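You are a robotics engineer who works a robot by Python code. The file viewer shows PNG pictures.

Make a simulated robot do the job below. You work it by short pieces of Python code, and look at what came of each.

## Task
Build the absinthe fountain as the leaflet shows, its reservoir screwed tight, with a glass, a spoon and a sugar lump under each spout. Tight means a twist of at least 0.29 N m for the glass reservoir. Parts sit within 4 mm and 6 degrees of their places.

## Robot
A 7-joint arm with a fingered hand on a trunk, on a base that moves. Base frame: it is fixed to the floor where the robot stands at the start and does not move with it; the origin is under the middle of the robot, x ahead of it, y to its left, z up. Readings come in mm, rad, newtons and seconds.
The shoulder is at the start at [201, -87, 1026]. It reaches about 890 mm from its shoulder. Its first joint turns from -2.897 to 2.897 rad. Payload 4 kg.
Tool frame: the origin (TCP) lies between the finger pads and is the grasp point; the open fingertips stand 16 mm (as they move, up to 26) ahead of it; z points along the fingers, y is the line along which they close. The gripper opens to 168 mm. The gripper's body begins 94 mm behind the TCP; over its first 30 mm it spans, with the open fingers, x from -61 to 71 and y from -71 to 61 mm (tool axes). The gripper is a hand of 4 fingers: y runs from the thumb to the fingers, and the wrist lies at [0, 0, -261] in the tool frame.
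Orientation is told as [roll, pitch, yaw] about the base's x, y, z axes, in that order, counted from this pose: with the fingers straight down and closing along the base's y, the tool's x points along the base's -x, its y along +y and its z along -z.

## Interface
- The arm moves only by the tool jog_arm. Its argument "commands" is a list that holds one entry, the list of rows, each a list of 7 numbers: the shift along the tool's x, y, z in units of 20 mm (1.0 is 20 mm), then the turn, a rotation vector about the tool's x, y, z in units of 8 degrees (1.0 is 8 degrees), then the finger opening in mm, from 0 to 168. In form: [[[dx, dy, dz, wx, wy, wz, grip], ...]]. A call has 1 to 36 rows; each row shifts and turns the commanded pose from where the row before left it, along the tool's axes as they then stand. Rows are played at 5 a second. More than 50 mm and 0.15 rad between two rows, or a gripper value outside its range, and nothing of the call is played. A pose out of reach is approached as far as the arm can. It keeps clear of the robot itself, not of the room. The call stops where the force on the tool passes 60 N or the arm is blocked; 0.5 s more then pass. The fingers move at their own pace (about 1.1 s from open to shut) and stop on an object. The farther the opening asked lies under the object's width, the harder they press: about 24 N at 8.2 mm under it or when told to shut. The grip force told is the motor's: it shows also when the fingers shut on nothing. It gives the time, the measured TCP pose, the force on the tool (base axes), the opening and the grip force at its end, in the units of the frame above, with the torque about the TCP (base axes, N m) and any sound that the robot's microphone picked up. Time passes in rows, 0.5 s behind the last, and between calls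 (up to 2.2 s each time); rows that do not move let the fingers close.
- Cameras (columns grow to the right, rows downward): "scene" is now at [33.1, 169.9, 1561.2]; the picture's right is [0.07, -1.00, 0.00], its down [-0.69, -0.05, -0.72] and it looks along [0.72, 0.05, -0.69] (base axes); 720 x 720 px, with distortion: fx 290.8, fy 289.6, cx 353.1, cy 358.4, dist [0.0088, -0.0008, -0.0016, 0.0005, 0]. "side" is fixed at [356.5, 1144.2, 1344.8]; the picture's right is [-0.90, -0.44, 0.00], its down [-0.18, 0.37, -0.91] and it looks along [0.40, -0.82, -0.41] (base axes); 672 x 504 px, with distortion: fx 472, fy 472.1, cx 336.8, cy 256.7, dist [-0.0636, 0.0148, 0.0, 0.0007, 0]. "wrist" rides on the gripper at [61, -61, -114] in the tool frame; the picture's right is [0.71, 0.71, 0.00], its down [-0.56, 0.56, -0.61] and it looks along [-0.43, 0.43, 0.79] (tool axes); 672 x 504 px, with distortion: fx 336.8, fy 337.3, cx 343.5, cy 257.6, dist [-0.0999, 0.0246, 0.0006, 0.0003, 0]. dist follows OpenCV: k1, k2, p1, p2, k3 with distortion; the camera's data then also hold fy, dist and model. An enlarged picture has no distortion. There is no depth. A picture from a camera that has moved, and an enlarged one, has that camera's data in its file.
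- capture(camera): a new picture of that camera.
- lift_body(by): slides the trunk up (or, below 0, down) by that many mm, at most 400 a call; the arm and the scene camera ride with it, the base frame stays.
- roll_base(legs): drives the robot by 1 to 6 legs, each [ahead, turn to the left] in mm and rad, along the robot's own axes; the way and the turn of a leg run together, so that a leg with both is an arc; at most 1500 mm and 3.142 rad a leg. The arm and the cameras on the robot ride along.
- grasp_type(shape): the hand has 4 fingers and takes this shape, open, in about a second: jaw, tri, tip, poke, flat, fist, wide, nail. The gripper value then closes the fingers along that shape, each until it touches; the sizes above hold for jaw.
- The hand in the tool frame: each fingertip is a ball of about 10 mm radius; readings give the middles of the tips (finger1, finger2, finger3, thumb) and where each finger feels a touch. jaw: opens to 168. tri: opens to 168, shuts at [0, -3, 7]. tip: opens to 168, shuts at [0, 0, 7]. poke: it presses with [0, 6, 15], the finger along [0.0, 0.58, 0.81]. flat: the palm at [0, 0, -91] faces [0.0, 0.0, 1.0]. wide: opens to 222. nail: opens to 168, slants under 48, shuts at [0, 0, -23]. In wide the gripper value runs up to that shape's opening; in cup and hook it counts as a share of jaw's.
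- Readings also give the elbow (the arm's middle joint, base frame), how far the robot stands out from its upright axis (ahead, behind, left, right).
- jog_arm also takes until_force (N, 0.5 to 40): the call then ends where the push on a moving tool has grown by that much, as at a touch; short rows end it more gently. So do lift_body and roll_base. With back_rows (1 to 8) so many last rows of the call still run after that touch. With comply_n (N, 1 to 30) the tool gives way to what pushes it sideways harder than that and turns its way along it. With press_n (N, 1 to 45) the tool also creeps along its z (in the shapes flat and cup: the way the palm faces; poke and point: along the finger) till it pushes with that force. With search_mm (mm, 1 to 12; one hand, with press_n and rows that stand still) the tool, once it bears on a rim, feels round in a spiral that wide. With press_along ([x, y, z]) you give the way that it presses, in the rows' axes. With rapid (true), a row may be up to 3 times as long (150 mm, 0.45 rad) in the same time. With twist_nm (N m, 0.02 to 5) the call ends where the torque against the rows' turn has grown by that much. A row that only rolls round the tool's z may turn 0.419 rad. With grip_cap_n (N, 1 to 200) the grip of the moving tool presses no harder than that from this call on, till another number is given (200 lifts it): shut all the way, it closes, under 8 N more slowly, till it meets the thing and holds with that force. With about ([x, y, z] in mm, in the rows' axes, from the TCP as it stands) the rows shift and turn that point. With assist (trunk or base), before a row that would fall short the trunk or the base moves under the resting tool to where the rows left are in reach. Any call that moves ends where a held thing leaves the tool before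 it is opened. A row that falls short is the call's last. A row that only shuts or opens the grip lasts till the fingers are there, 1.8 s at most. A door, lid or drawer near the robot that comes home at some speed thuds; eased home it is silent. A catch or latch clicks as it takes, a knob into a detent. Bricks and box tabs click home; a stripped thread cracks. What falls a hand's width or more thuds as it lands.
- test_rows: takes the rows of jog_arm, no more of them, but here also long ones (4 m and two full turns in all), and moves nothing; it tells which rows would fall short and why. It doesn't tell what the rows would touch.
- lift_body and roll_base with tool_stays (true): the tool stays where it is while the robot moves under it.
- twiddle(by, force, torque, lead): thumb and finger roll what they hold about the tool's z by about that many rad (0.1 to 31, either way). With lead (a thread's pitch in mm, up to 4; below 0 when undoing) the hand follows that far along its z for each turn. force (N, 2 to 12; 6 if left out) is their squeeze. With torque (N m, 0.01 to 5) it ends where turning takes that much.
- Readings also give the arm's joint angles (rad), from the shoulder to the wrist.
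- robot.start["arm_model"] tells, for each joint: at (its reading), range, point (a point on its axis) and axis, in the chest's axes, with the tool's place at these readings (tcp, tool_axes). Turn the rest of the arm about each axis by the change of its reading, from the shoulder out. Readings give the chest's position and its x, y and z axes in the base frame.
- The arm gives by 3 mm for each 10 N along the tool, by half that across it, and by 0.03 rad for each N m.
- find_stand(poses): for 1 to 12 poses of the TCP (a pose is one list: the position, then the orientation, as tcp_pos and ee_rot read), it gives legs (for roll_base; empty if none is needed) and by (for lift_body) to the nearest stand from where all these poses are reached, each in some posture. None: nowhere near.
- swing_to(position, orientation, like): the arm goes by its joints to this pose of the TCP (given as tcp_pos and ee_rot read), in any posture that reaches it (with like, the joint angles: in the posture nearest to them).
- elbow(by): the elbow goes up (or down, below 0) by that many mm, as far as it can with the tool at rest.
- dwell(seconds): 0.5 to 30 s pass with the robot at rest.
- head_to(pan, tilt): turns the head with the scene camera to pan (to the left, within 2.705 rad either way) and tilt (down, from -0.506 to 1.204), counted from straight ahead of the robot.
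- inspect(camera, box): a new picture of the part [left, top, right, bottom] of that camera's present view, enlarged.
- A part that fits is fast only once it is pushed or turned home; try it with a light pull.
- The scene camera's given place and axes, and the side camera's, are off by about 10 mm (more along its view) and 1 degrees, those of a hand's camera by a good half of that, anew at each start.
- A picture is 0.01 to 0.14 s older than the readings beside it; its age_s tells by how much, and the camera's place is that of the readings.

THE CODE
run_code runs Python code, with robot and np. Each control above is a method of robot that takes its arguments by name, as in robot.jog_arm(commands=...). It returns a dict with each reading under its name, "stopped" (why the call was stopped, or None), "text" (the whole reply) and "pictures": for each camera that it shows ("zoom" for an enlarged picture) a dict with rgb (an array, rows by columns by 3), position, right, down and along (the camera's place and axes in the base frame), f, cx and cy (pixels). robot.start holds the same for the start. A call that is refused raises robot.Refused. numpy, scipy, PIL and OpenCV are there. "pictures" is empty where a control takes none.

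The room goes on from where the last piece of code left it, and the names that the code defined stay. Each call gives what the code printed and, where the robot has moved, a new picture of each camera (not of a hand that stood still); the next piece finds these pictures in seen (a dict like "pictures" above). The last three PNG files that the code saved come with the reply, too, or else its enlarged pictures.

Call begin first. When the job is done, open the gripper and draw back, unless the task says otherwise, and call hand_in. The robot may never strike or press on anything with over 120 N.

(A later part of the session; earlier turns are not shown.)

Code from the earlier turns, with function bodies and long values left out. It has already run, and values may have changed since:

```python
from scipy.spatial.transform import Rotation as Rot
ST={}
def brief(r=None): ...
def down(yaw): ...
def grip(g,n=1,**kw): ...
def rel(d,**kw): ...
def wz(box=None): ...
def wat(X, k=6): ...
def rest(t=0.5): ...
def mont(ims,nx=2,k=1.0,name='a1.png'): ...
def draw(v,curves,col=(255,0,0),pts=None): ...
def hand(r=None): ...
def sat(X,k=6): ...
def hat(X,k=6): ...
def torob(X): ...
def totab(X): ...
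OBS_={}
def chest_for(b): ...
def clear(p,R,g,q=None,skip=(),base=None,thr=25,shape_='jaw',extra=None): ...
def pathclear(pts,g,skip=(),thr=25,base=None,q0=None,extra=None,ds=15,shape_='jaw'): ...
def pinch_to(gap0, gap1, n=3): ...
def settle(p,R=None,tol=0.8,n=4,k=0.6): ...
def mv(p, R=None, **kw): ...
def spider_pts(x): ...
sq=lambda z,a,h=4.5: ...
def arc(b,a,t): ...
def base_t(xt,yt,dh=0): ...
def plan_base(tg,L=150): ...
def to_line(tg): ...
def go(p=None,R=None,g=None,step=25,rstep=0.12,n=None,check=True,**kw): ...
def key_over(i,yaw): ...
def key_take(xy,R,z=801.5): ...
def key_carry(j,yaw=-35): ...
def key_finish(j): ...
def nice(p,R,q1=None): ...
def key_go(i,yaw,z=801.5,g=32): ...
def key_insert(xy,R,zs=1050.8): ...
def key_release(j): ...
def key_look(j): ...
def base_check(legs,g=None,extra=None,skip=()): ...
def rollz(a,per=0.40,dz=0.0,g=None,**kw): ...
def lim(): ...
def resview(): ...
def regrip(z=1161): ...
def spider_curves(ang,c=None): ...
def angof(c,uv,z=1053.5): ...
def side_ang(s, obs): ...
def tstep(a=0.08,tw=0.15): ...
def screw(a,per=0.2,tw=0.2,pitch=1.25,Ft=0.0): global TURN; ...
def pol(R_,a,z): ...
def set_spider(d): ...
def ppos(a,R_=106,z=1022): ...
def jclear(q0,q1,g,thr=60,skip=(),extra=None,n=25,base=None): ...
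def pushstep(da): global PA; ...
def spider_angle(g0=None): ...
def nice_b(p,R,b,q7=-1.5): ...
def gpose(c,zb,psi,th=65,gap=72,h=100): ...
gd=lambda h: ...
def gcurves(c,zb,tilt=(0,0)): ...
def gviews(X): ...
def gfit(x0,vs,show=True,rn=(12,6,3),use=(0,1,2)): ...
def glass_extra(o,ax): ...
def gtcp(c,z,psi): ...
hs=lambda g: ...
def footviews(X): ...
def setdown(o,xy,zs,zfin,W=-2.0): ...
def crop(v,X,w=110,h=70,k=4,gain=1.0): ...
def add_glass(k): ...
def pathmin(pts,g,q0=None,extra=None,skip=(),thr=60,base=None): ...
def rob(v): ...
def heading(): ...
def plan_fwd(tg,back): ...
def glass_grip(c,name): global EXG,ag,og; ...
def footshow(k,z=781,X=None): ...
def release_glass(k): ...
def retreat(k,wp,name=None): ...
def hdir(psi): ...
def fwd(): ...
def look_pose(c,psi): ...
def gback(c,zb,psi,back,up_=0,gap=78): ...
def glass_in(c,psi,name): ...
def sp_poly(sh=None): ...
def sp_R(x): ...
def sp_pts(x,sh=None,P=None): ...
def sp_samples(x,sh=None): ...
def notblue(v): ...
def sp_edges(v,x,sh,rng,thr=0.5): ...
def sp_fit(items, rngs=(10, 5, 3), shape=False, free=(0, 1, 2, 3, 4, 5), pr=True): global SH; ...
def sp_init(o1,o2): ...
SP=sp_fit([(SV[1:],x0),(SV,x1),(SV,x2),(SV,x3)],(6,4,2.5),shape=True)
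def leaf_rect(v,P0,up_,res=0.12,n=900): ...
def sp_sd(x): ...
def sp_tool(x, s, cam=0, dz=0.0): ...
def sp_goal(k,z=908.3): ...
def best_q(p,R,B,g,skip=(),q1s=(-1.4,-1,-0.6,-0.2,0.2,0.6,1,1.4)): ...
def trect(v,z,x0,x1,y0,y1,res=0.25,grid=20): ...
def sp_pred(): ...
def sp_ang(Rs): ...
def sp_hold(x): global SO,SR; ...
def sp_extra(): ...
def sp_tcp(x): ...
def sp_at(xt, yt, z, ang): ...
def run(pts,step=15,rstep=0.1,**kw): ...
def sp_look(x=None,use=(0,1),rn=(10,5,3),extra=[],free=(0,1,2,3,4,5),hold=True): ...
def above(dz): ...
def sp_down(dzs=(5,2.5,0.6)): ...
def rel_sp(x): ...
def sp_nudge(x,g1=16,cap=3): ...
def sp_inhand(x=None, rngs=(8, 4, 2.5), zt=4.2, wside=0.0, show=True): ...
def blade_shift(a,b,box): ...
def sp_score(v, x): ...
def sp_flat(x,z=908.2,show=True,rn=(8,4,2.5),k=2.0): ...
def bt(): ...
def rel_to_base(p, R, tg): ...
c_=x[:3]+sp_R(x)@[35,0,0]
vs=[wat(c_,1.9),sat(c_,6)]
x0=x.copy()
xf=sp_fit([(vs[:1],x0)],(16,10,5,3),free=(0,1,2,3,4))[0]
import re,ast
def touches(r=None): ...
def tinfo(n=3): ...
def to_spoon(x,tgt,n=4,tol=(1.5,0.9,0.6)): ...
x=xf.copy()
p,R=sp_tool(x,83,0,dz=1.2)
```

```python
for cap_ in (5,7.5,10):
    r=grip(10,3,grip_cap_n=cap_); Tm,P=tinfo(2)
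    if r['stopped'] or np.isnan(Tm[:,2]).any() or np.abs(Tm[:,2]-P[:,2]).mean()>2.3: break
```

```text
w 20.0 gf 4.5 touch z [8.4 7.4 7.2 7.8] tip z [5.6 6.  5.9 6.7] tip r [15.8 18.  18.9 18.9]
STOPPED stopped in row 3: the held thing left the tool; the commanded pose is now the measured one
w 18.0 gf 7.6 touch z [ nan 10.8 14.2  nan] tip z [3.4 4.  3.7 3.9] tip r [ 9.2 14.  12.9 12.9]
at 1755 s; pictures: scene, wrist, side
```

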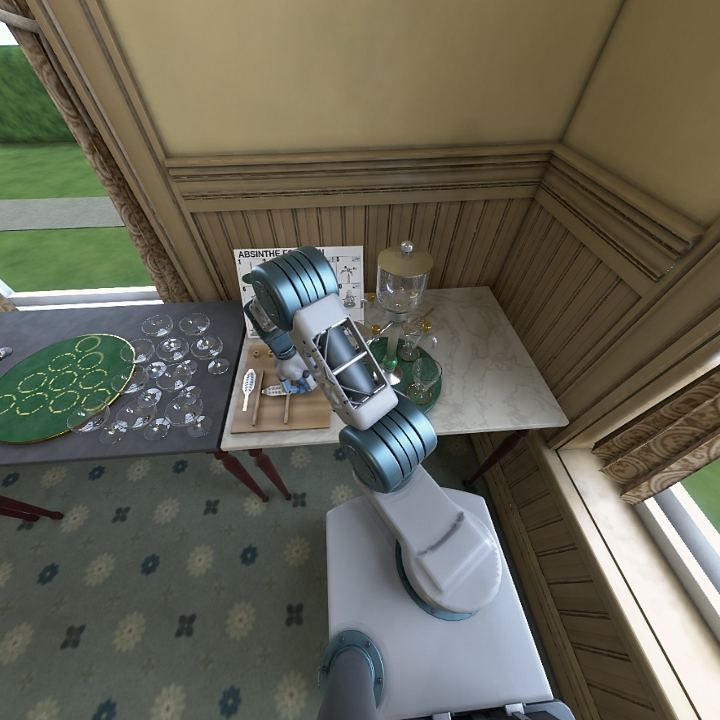

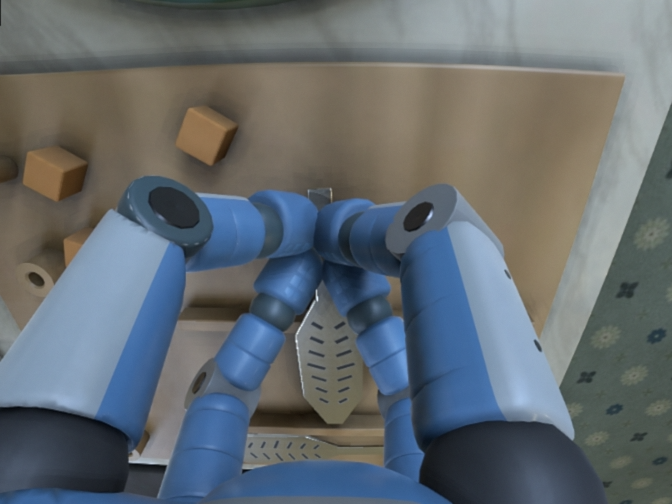

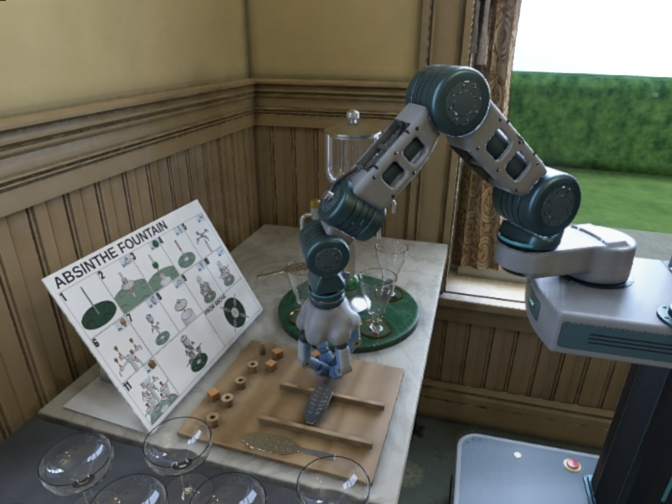

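```python
pT=ST['p'].copy(); xT=x.copy()
for g_ in (14,18,22,26,30,36): grip(g_,2)
rest(1.0); hand()
c_=x[:3]+sp_R(x)@[35,0,0]
vs=[wat(c_,1.9),sat(c_,6)]
xf=sp_fit([(vs[:1],x)],(16,10,5,3),free=(0,1,2,3,4))[0]; print('tip',totab(xf[:3]+sp_R(xf)@[-51.6,0,0]),rel_sp(xf))
mont([draw(vs[0],[sp_pts(xf)]),draw(vs[1],[sp_pts(xf)])],2,1.3,'m.png')
```

```text
w 34.9 gf 0.0 tips [[27.5, 0.1, 7.0], [0.5, 27.3, 7.6], [-26.6, -0.2, 7.2], [-0.3, -27.1, 6.1]] touch []
spoon tab [-34.09 341.23 781.5 ] yaw_t -90.4 pitch 9.7 roll 0.0
med px 0.35 62
tip [-33.71 392.09 772.82] [82.77 -0.02 -0.65]
at 1763 s; pictures: scene, wrist, side, m.png
```

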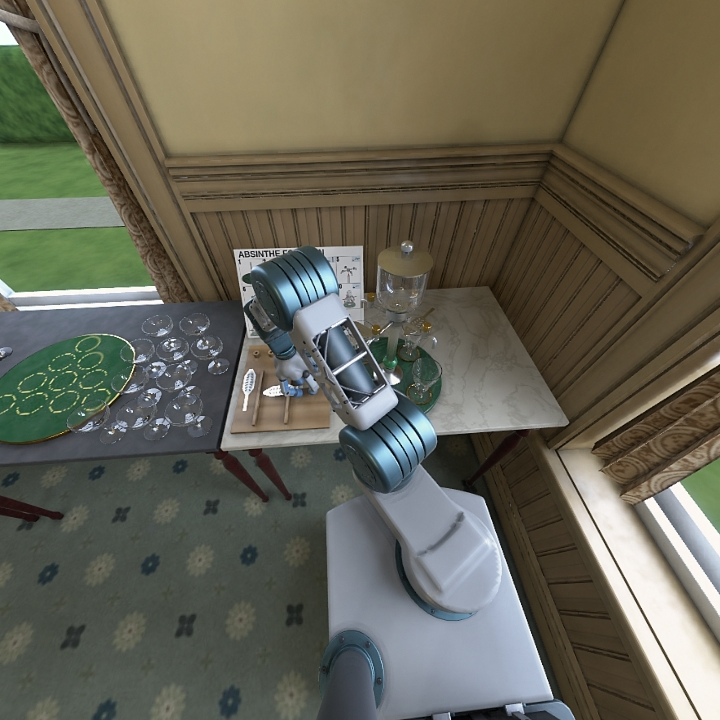

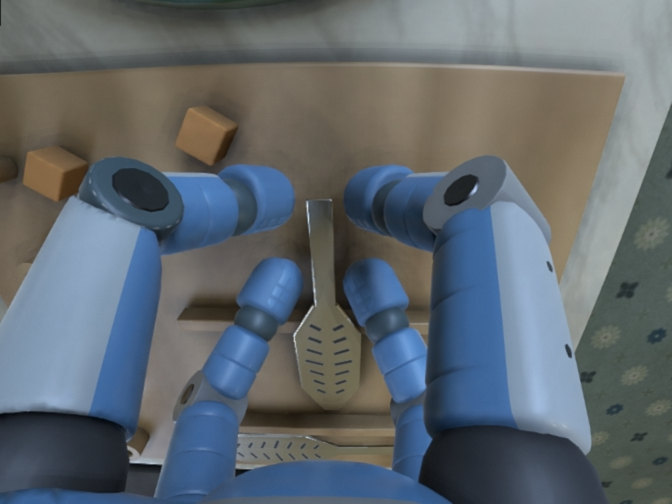

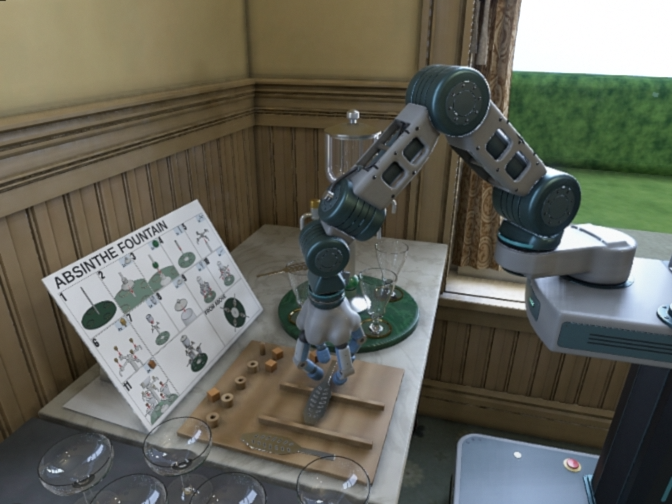

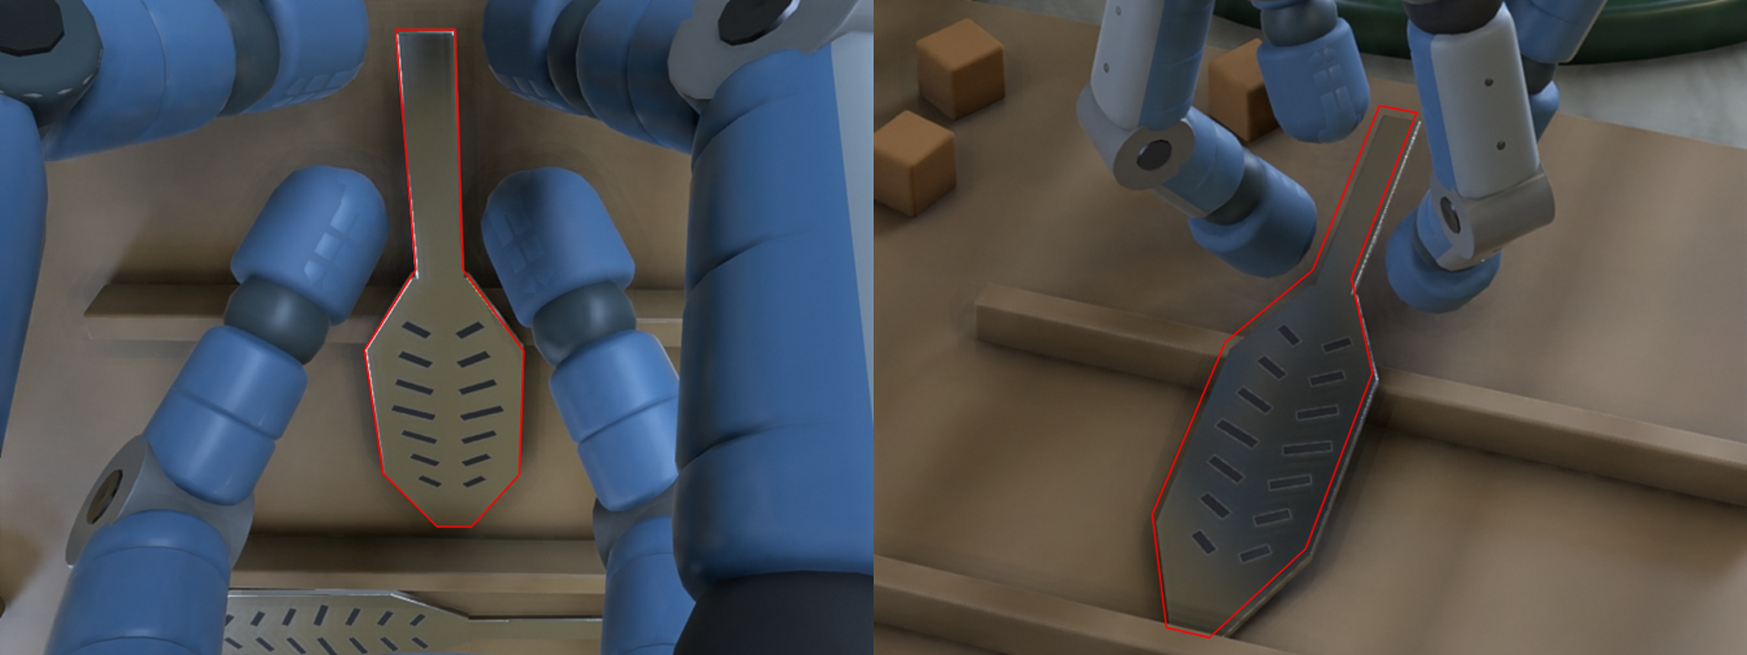

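```python
x=xT.copy(); piv=x[:3]+sp_R(x)@[83,0,-1.5]; x[4]=np.radians(9.0); x[3]=xf[3]; x[:3]=piv-sp_R(x)@[83,0,0]; print(rel_sp(x))
p,R=sp_tool(x,83,0,dz=-1.2); mv(p,R,step=1); rest(0.5); print(rel_sp(x))
to_spoon(x,[83,0,-1.3],tol=(2,1.2,0.5))
grip(16,6,grip_cap_n=3); Tm,P=tinfo(4)
```

```text
[82.67  0.27  1.37]
[83.75 -0.56 -0.03]
tips at [82.35  0.45 -1.53]
w 18.9 gf 3.5 touch z [5.3 5.1 5.  5.2] tip z [6.7 7.  5.8 6.2] tip r [19.3 19.5 18.4 17. ]
at 1769 s; pictures: scene, wrist, side
```

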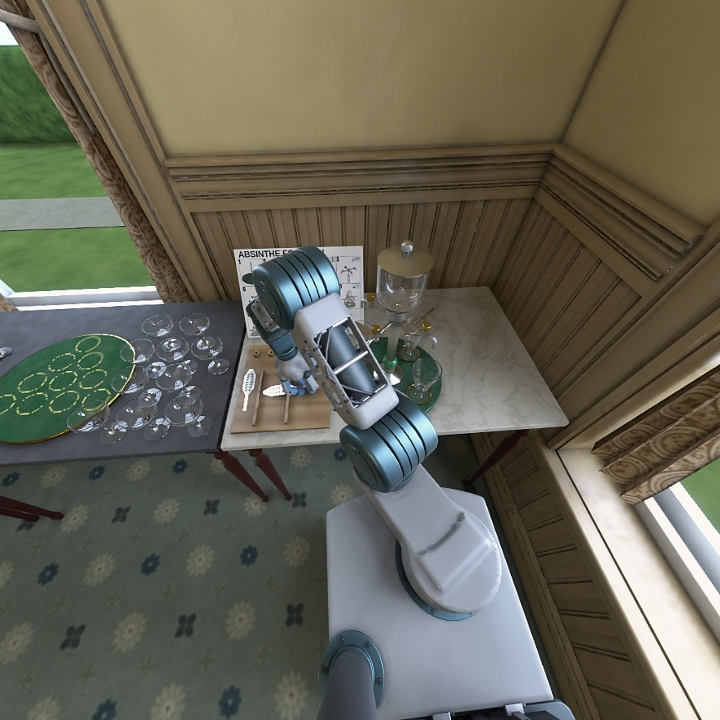

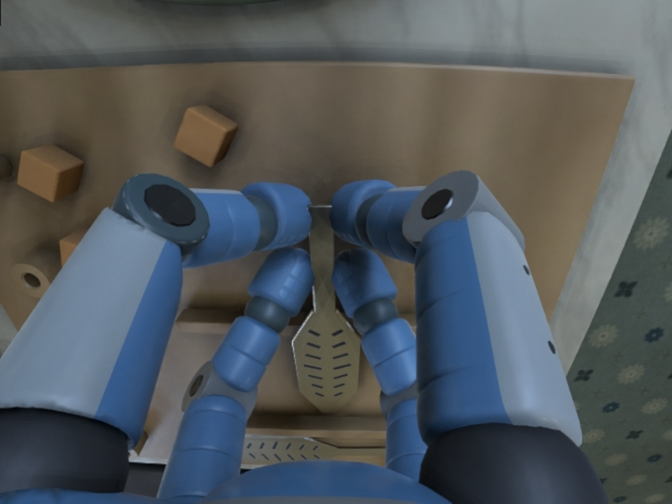

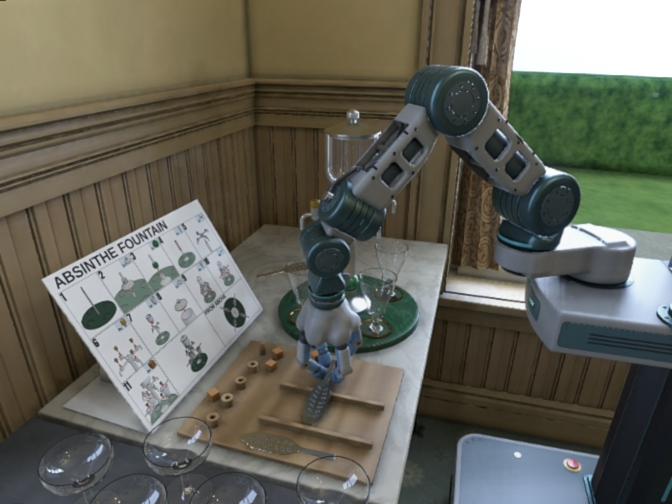

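```python
for cap_ in (4.5,5.5,6.5,8):
    r=grip(10,2,grip_cap_n=cap_); Tm,P=tinfo(3)
    if r['stopped'] or np.isnan(Tm[:,2]).any() or abs((Tm[:,2]-P[:,2]).mean())>1.6: break
```

```text
w 19.1 gf 4.2 touch z [4.  4.  4.  4.1] tip z [6.2 5.8 5.8 6.2] tip r [17.7 17.5 18.4 17. ]
at 1770 s; pictures: scene, wrist, side
```

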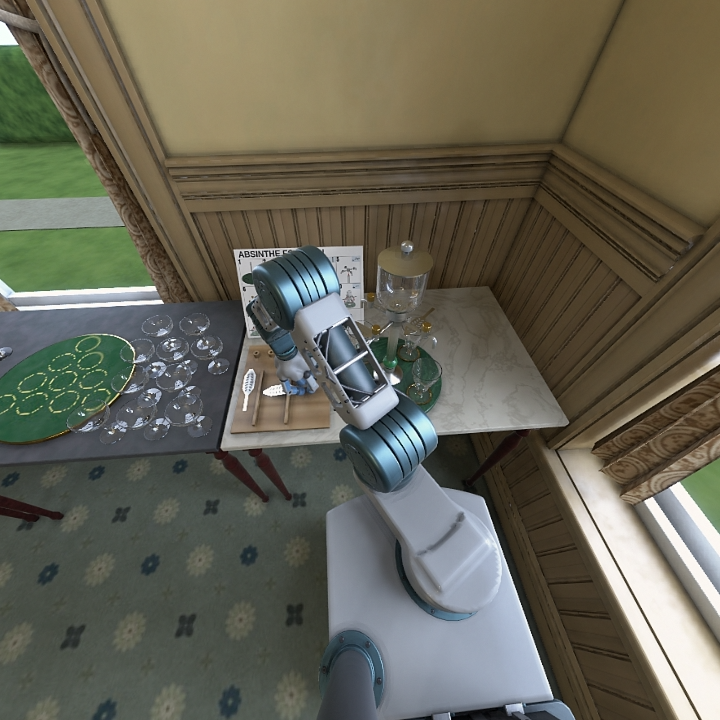

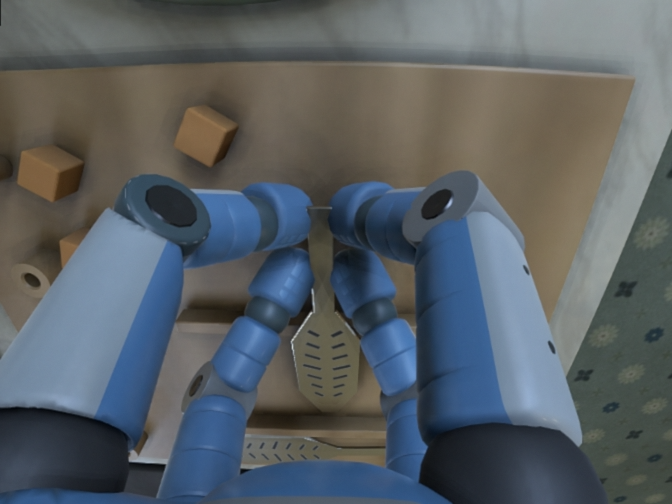

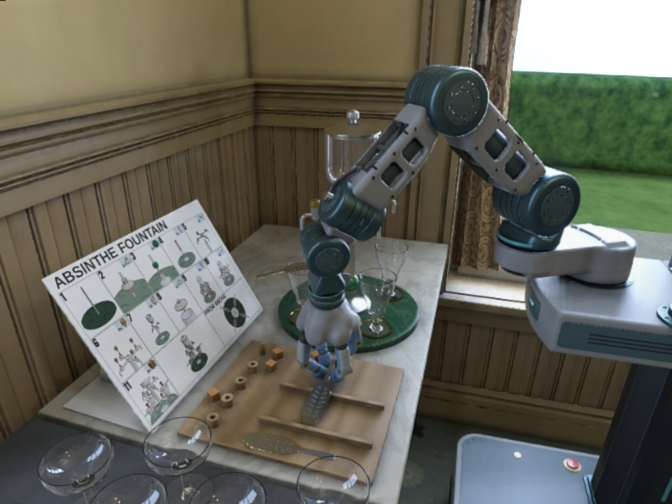

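```python
def probe():
    grip(16,5,grip_cap_n=3); Tm,P=tinfo(4); off=float(np.nanmean(Tm[:,2]-P[:,2])); print('offset %.2f'%off,'n %.2f'%rel_sp(x)[2]); return off
def reopen():
    grip(23,2); grip(29,2)
reopen()
rel(sp_R(x)@[0,0,1.4],step=0.7,check=False); rest(0.5); print(rel_sp(x))
off=probe()
```

```text
[82.98 -0.05 -0.92]
w 22.6 gf 3.0 touch z [5.9 5.9 5.8 6. ] tip z [6.2 5.7 5.8 5.8] tip r [17.2 18.9 19.2 19.8]
offset 0.01 n -0.91
at 1776 s; pictures: scene, wrist, side
```

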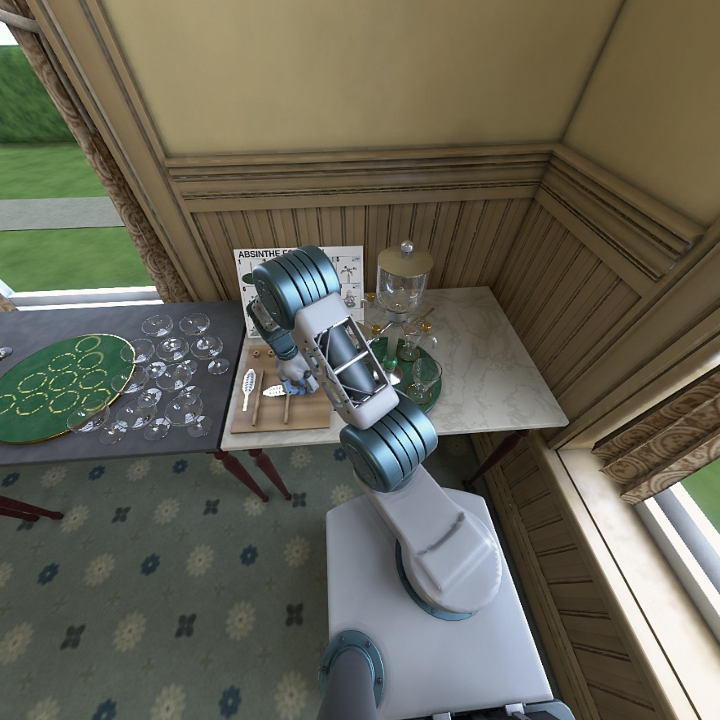

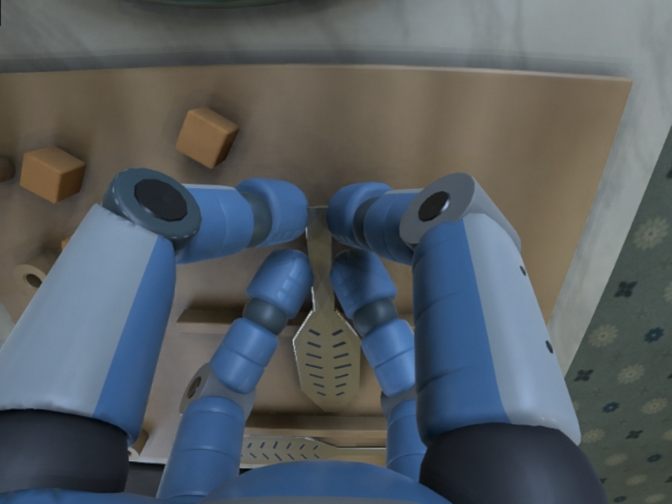

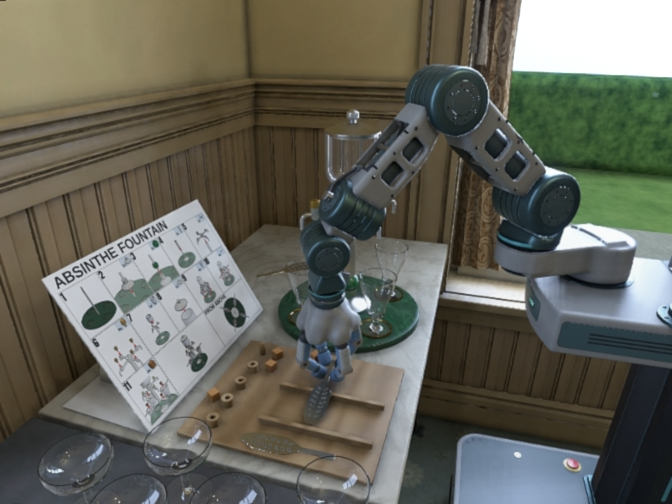

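```python
def squeeze(caps=(4.5,6,8,10)):
    for cap_ in caps:
        r=grip(10,2,grip_cap_n=cap_); Tm,P=tinfo(3)
        if r['stopped'] or np.isnan(Tm[:,2]).any() or abs((Tm[:,2]-P[:,2]).mean())>1.3: return False
    return True
print(squeeze())
```

```text
w 22.1 gf 3.7 touch z [5.9 5.1 5.8 6.1] tip z [6.2 5.  5.8 5.7] tip r [17.2 17.7 19.2 19. ]
w 22.9 gf 5.7 touch z [5.  5.8 5.1 5.2] tip z [4.6 5.1 4.6 4.5] tip r [16.3 17.  18.3 18.6]
w 22.8 gf 8.2 touch z [4.8 4.6 4.7 5.1] tip z [4.6 4.9 4.6 4.3] tip r [16.3 17.1 18.3 17.9]
w 22.8 gf 9.9 touch z [5.  4.7 5.1 5.3] tip z [4.6 5.2 5.4 4.3] tip r [16.3 16.1 16.9 17.9]
True
at 1784 s; pictures: scene, wrist, side
```

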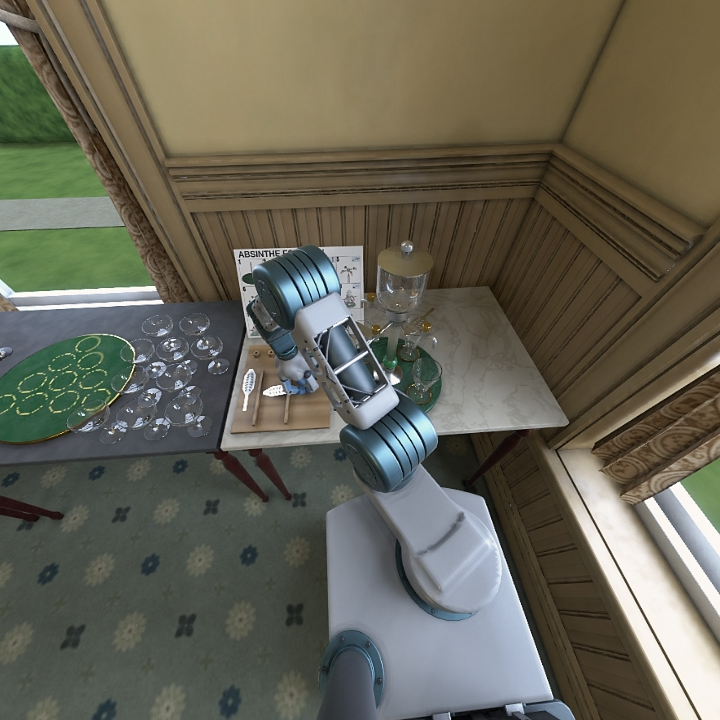

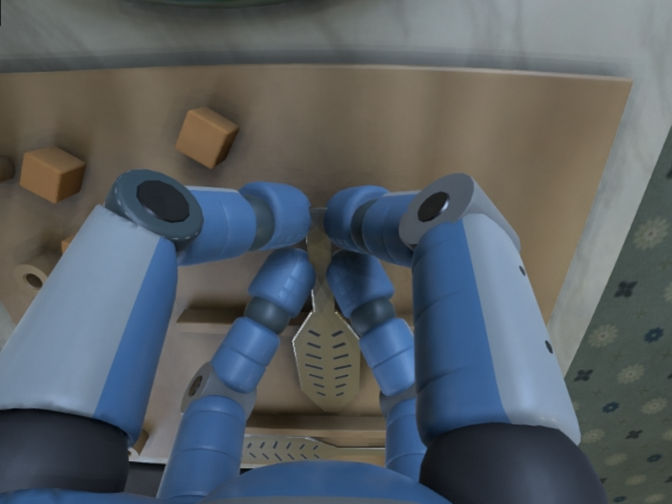

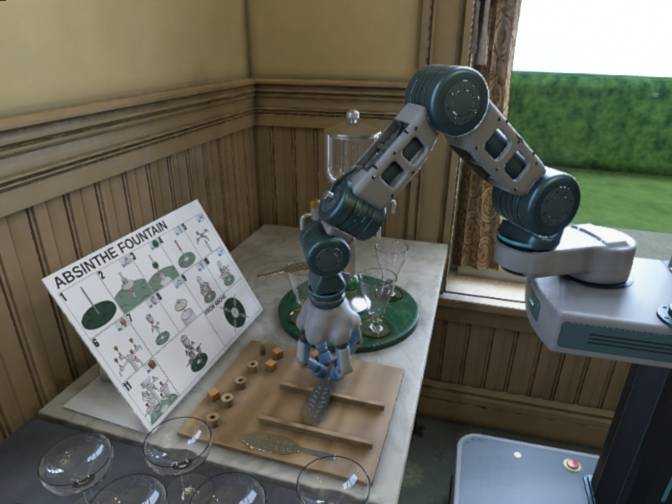

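```python
ok=squeeze((12,)); sp_hold(x)
if ok:
    r=rel([0,0,6],step=2,check=False); Tm,P=tinfo(2)
    if not r['stopped'] and not np.isnan(Tm).any():
        rel([0,0,24],step=5,check=False); tinfo(3); rest(2); tinfo(3)
        xa=sp_inhand(); 
        v=sat(xa[:3],6); mont([draw(wat(xa[:3]+sp_R(xa)@[30,0,0],2),[sp_pts(xa)]),draw(v,[sp_pts(xa)])],2,1.3,'m.png')
```

```text
w 22.4 gf 12.0 touch z [5.2 5.  5.2 4.9] tip z [4.6 5.2 5.4 4.3] tip r [16.3 16.1 16.9 17.9]
tips middle on spoon: s 82.9 t -0.0 n -0.9
w 22.5 gf 11.8 touch z [3.8 5.2 5.2 3.8] tip z [4.9 5.2 5.4 4.3] tip r [15.  16.1 16.9 17.9]
STOPPED stopped in row 3: the held thing left the tool; the commanded pose is now the measured one
w 10.5 gf 0.1 touch z [nan nan nan nan] tip z [6.  6.2 6.4 6. ] tip r [12.9 13.  13.5 14.4]
w 10.5 gf 0.1 touch z [nan nan nan nan] tip z [5.9 6.7 6.9 5.6] tip r [13.5 14.5 13.8 14.1]
spoon tab [-35.6  341.72 793.18] yaw_t -89.5 pitch 9.3 roll -1.2 med 0.93 47
tips middle on spoon: s 82.0 t -0.9 n -1.9
at 1793 s; pictures: scene, wrist, side, m.png
```

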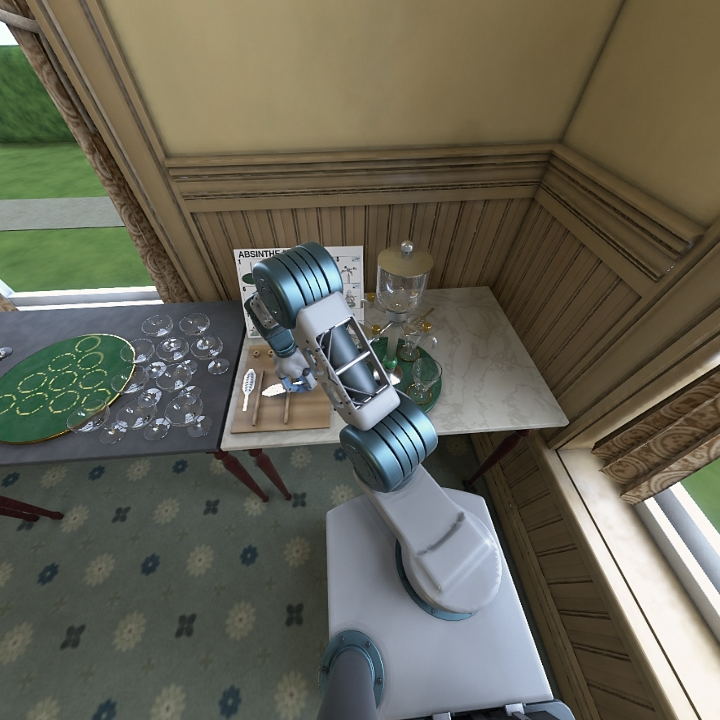

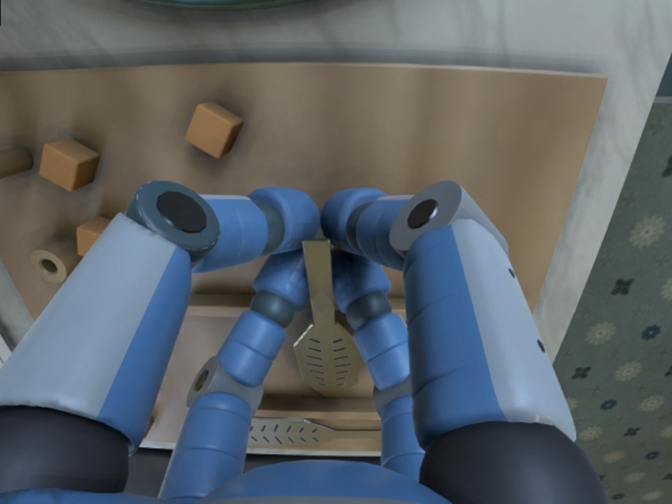

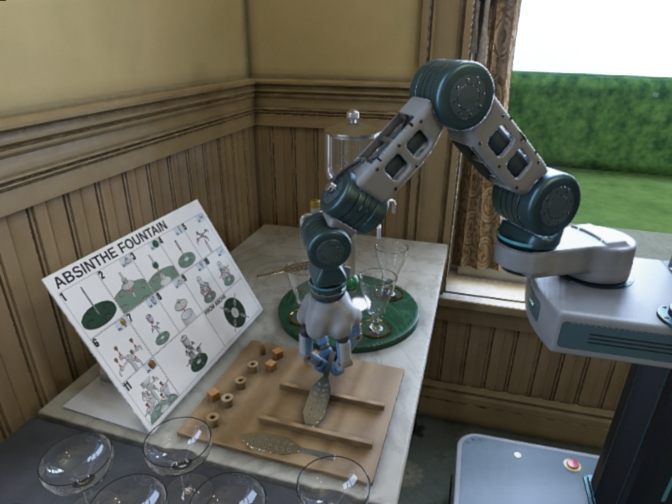

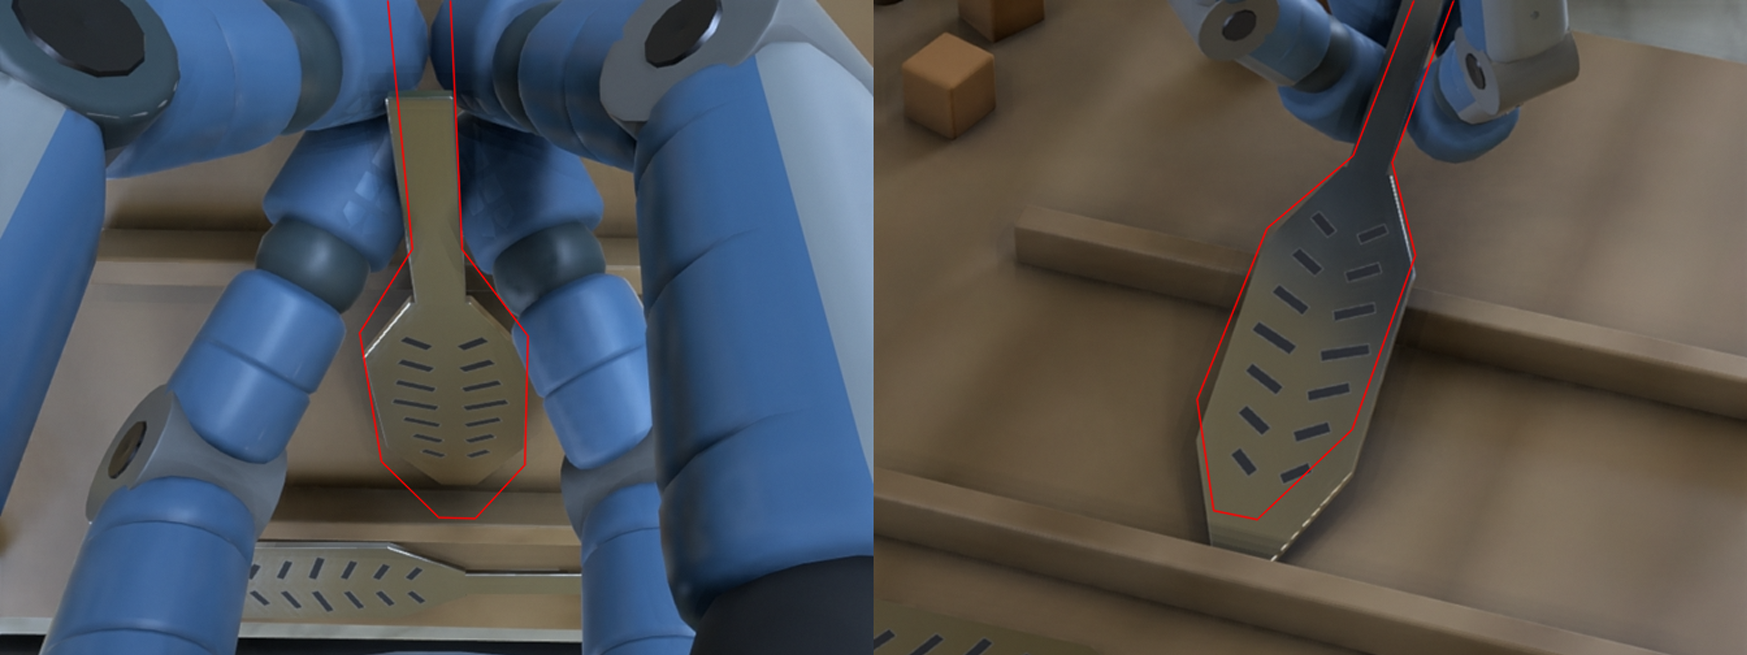

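```python
print(rel_sp(x))
dz=rel_sp(x)[2]+4
r=rel(np.array([0,0,-dz])-hdir(90)*2,step=1.5,check=False,until_force=4); print(rel_sp(x))
for g_ in (14,18,22,26,30,36): grip(g_,2)
rest(1.0); rel([0,0,3],step=1.5,check=False); rest(0.5)
c_=x[:3]+sp_R(x)@[35,0,0]
vs=[wat(c_,1.9),sat(c_,6)]
xf=sp_fit([(vs[:1],x)],(16,10,5,3),free=(0,1,2,3,4))[0]; print('tip',totab(xf[:3]+sp_R(xf)@[-51.6,0,0]),rel_sp(xf))
mont([draw(vs[0],[sp_pts(xf)]),draw(vs[1],[sp_pts(xf)])],2,1.3,'m.png')
```

```text
[83.23 -0.78 11.19]
[82.61 -0.95 -2.89]
spoon tab [-36.6  346.48 780.91] yaw_t -89.9 pitch 9.1 roll 0.0
med px 0.31 62
tip [-36.72 397.43 772.77] [89.03 -0.5  -2.93]
at 1802 s; pictures: scene, wrist, side, m.png
```

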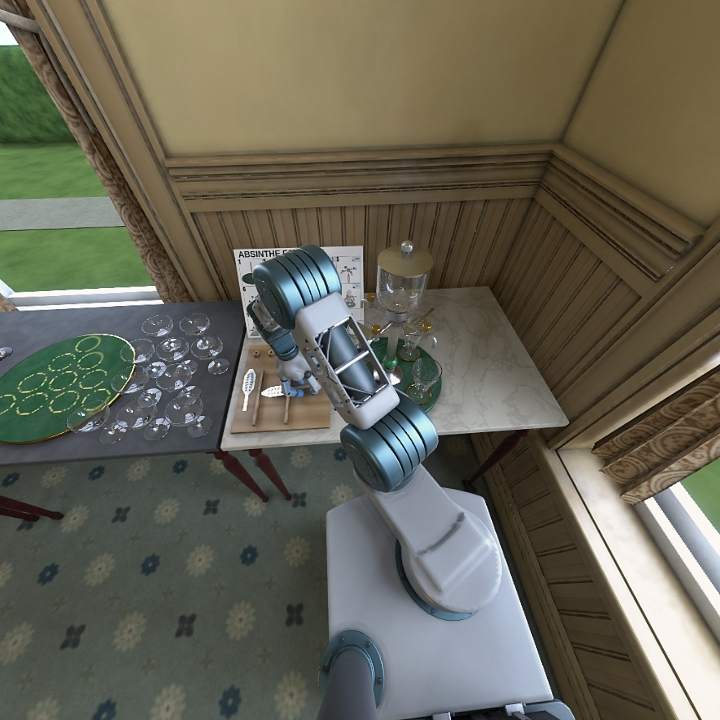

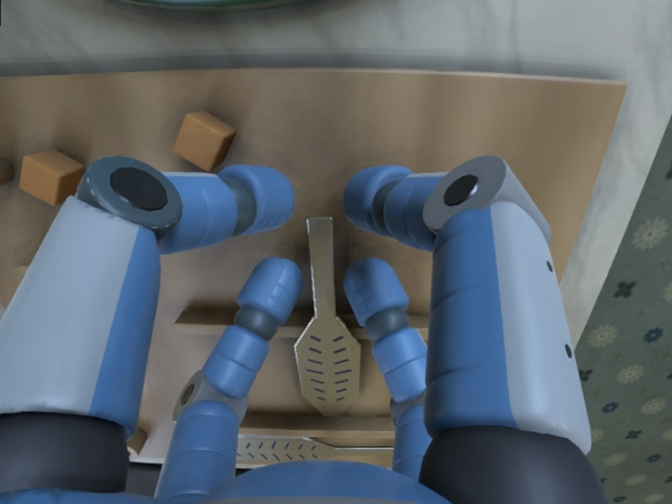

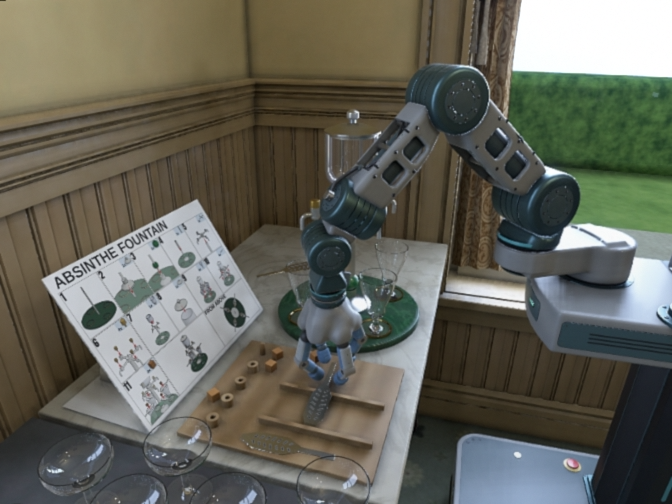

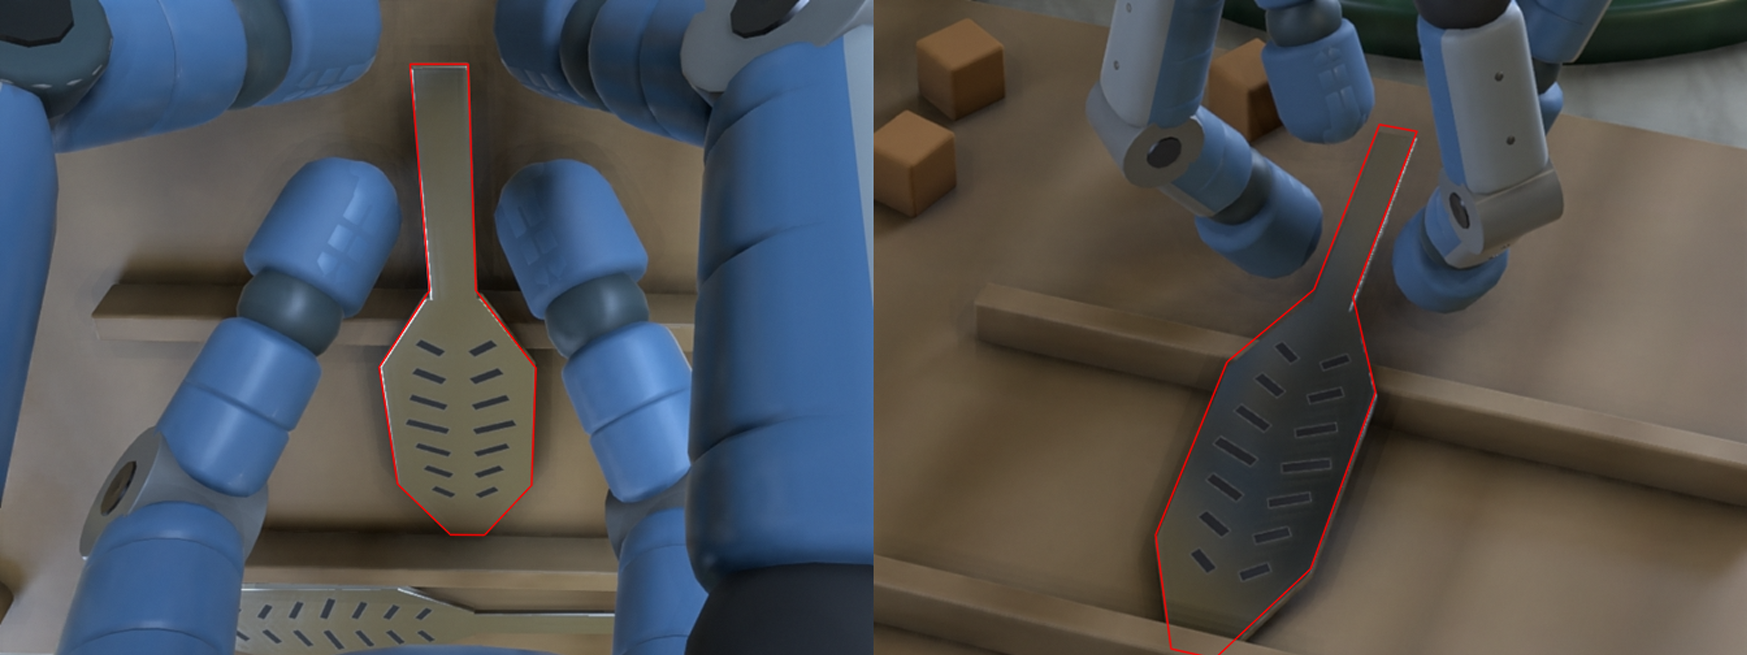

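```python
x=xf.copy(); piv=x[:3]+sp_R(x)@[80,0,-1.7]; x[4]=np.radians(8.5); x[:3]=piv-sp_R(x)@[80,0,0]; SP[1]=x.copy(); OBS_['sp1']=sp_sd(x)
def sp_tool2(x,s,cam,alpha,n=-0.9):
    y=x.copy(); y[4]+=np.radians(alpha); R=sp_R(y)@down(np.radians(cam-225))
    return x[:3]+sp_R(x)@[s,0,n]-R[:,2]*6,R
p,R=sp_tool2(x,80,0,3.5); print(clear(p,R,36,None,thr=20))
mv(p,R,step=1.5); rest(0.5); print(rel_sp(x), np.degrees(Rot.from_matrix(R@ST['R'].T).as_rotvec()))
to_spoon(x,[80,0,-0.9],tol=(2,1.2,0.5))
off=probe()
```

```text
[(3.6, 'sp1', 't0'), (5.0, 'tray', 't1'), (11.3, 'railR', 'f2'), (14.7, 'table', 't1')]
[80.64  1.22  1.59] [ 0.03 -0.1   0.22]
tips at [80.88 -0.1  -0.57]
w 18.6 gf 2.8 touch z [5.9 6.1 5.9 6.7] tip z [5.9 6.  5.8 5.7] tip r [18.  18.6 18.3 17.7]
offset 0.29 n -0.57
at 1811 s; pictures: scene, wrist, side
```

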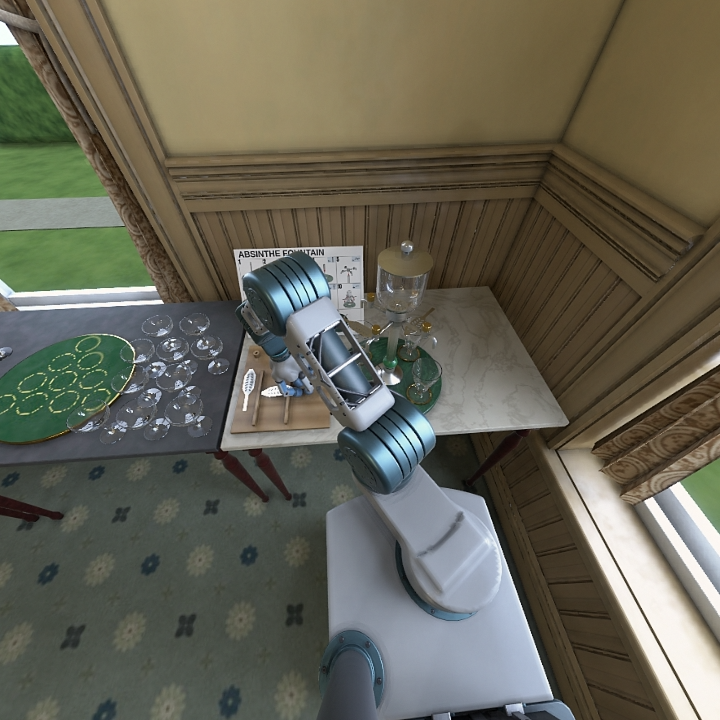

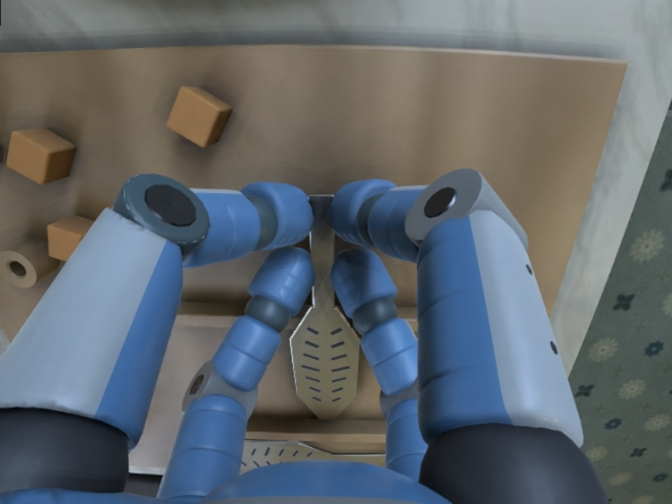

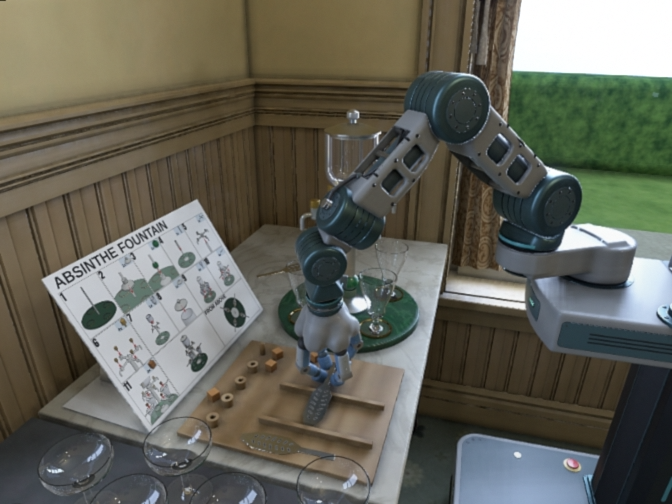

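```python
def squeeze(caps=(4.5,6,8,10),g=10):
    for cap_ in caps:
        r=grip(g,2,grip_cap_n=cap_); Tm,P=tinfo(3)
        if r['stopped'] or np.isnan(Tm[:,2]).any() or abs((Tm[:,2]-P[:,2]).mean())>1.3: return False
    return True
print(squeeze((4.5,6,8,11,14,17,20)))
```

```text
w 18.9 gf 4.6 touch z [6.4 5.5 6.3 5.7] tip z [5.9 6.  6.6 5.7] tip r [18.  18.6 17.  17.7]
w 19.1 gf 6.4 touch z [6.1 5.8 5.9 6.3] tip z [6.9 6.  6.2 5.7] tip r [18.8 18.6 16.9 17.7]
w 18.5 gf 8.6 touch z [5.1 6.2 5.6 5.8] tip z [4.6 5.8 6.2 5.8] tip r [17.5 17.4 16.9 15.7]
w 17.9 gf 10.8 touch z [4.8 5.  4.9 5.6] tip z [4.6 5.8 6.5 5.8] tip r [17.5 17.4 15.9 15.7]
w 15.8 gf 13.9 touch z [nan nan nan nan] tip z [3.  3.  2.8 3.5] tip r [11.2  9.4  9.5 10.8]
False
at 1820 s; pictures: scene, wrist, side
```

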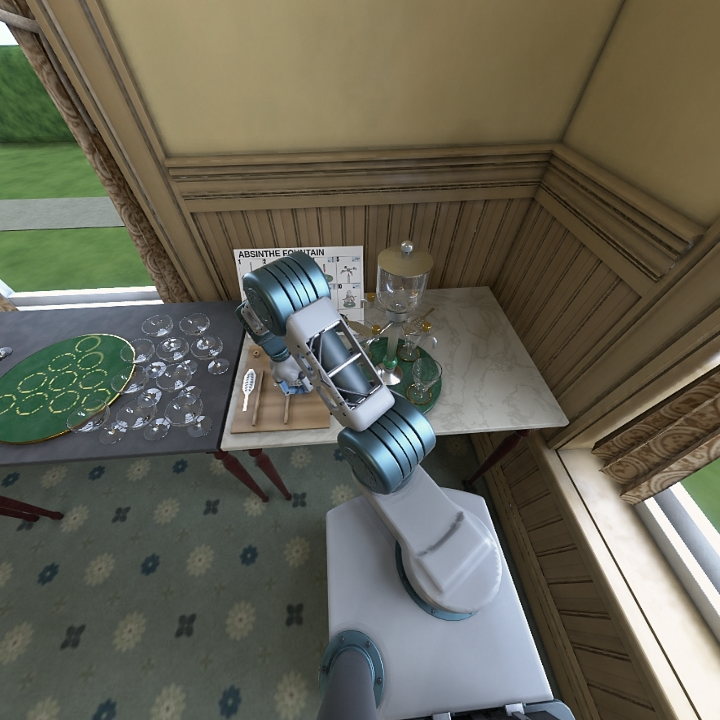

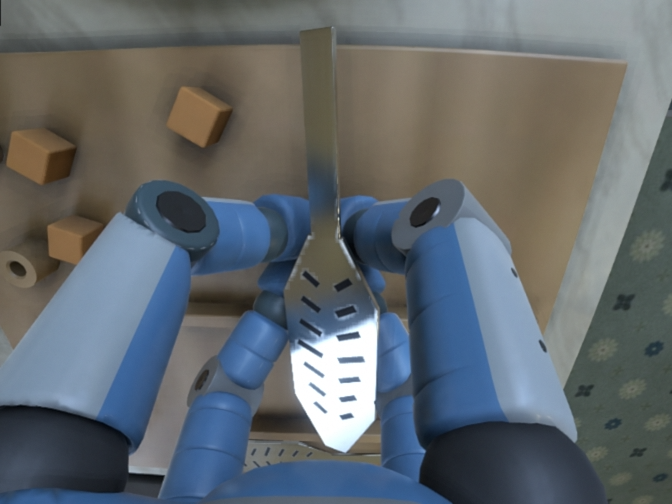

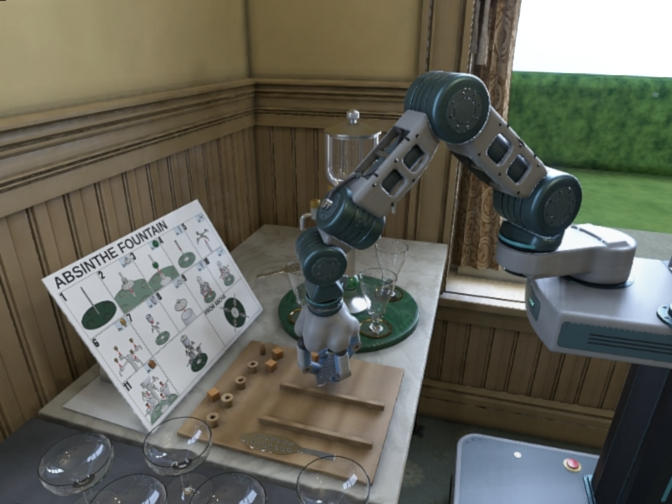

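```python
c_=ST['p']+ST['R']@[0,0,-15]
vs=[wz(),sat(c_,6),hat(c_,6)]
print(ST['text'][-600:])
mont([vs[0],vs[1],vs[2]['rgb'][100:604,24:],wz([220,170,450,470])],2,1.4,'m.png')
```

```text
orce: [0.3, -0.8, -0.4]
mean force: [-0.11, -0.03, -0.49]
moment: [0.01, 0.0, 0.05]
grip_width: 15.8
grip_force: 13.9
shape: jaw
fingertips: [[11.2, -0.1, 3.0], [-0.1, 9.4, 3.0], [-9.5, -0.4, 2.8], [0.5, -10.9, 3.7]]
joint angles: [-0.543, -0.115, 0.775, 1.765, 0.216, 0.724, -1.817]
elbow: [534.1, 425.7, 1266.2]
trunk travel left (down, up): [-588.0, 2.0]
robot x, y, heading: [208.0, 143.3, 0.185]
stands out: [587.0, 255.0, 375.0, 267.0]
chest position: [211.0, 147.1, 1104.8]
chest axes: [[0.9818, 0.1899, -0.0001], [-0.1899, 0.9818, -0.0002], [0.0, 0.0002, 1.0]]
head pan, tilt: [-0.099, 0.902]
at 1820 s; pictures: m.png
```

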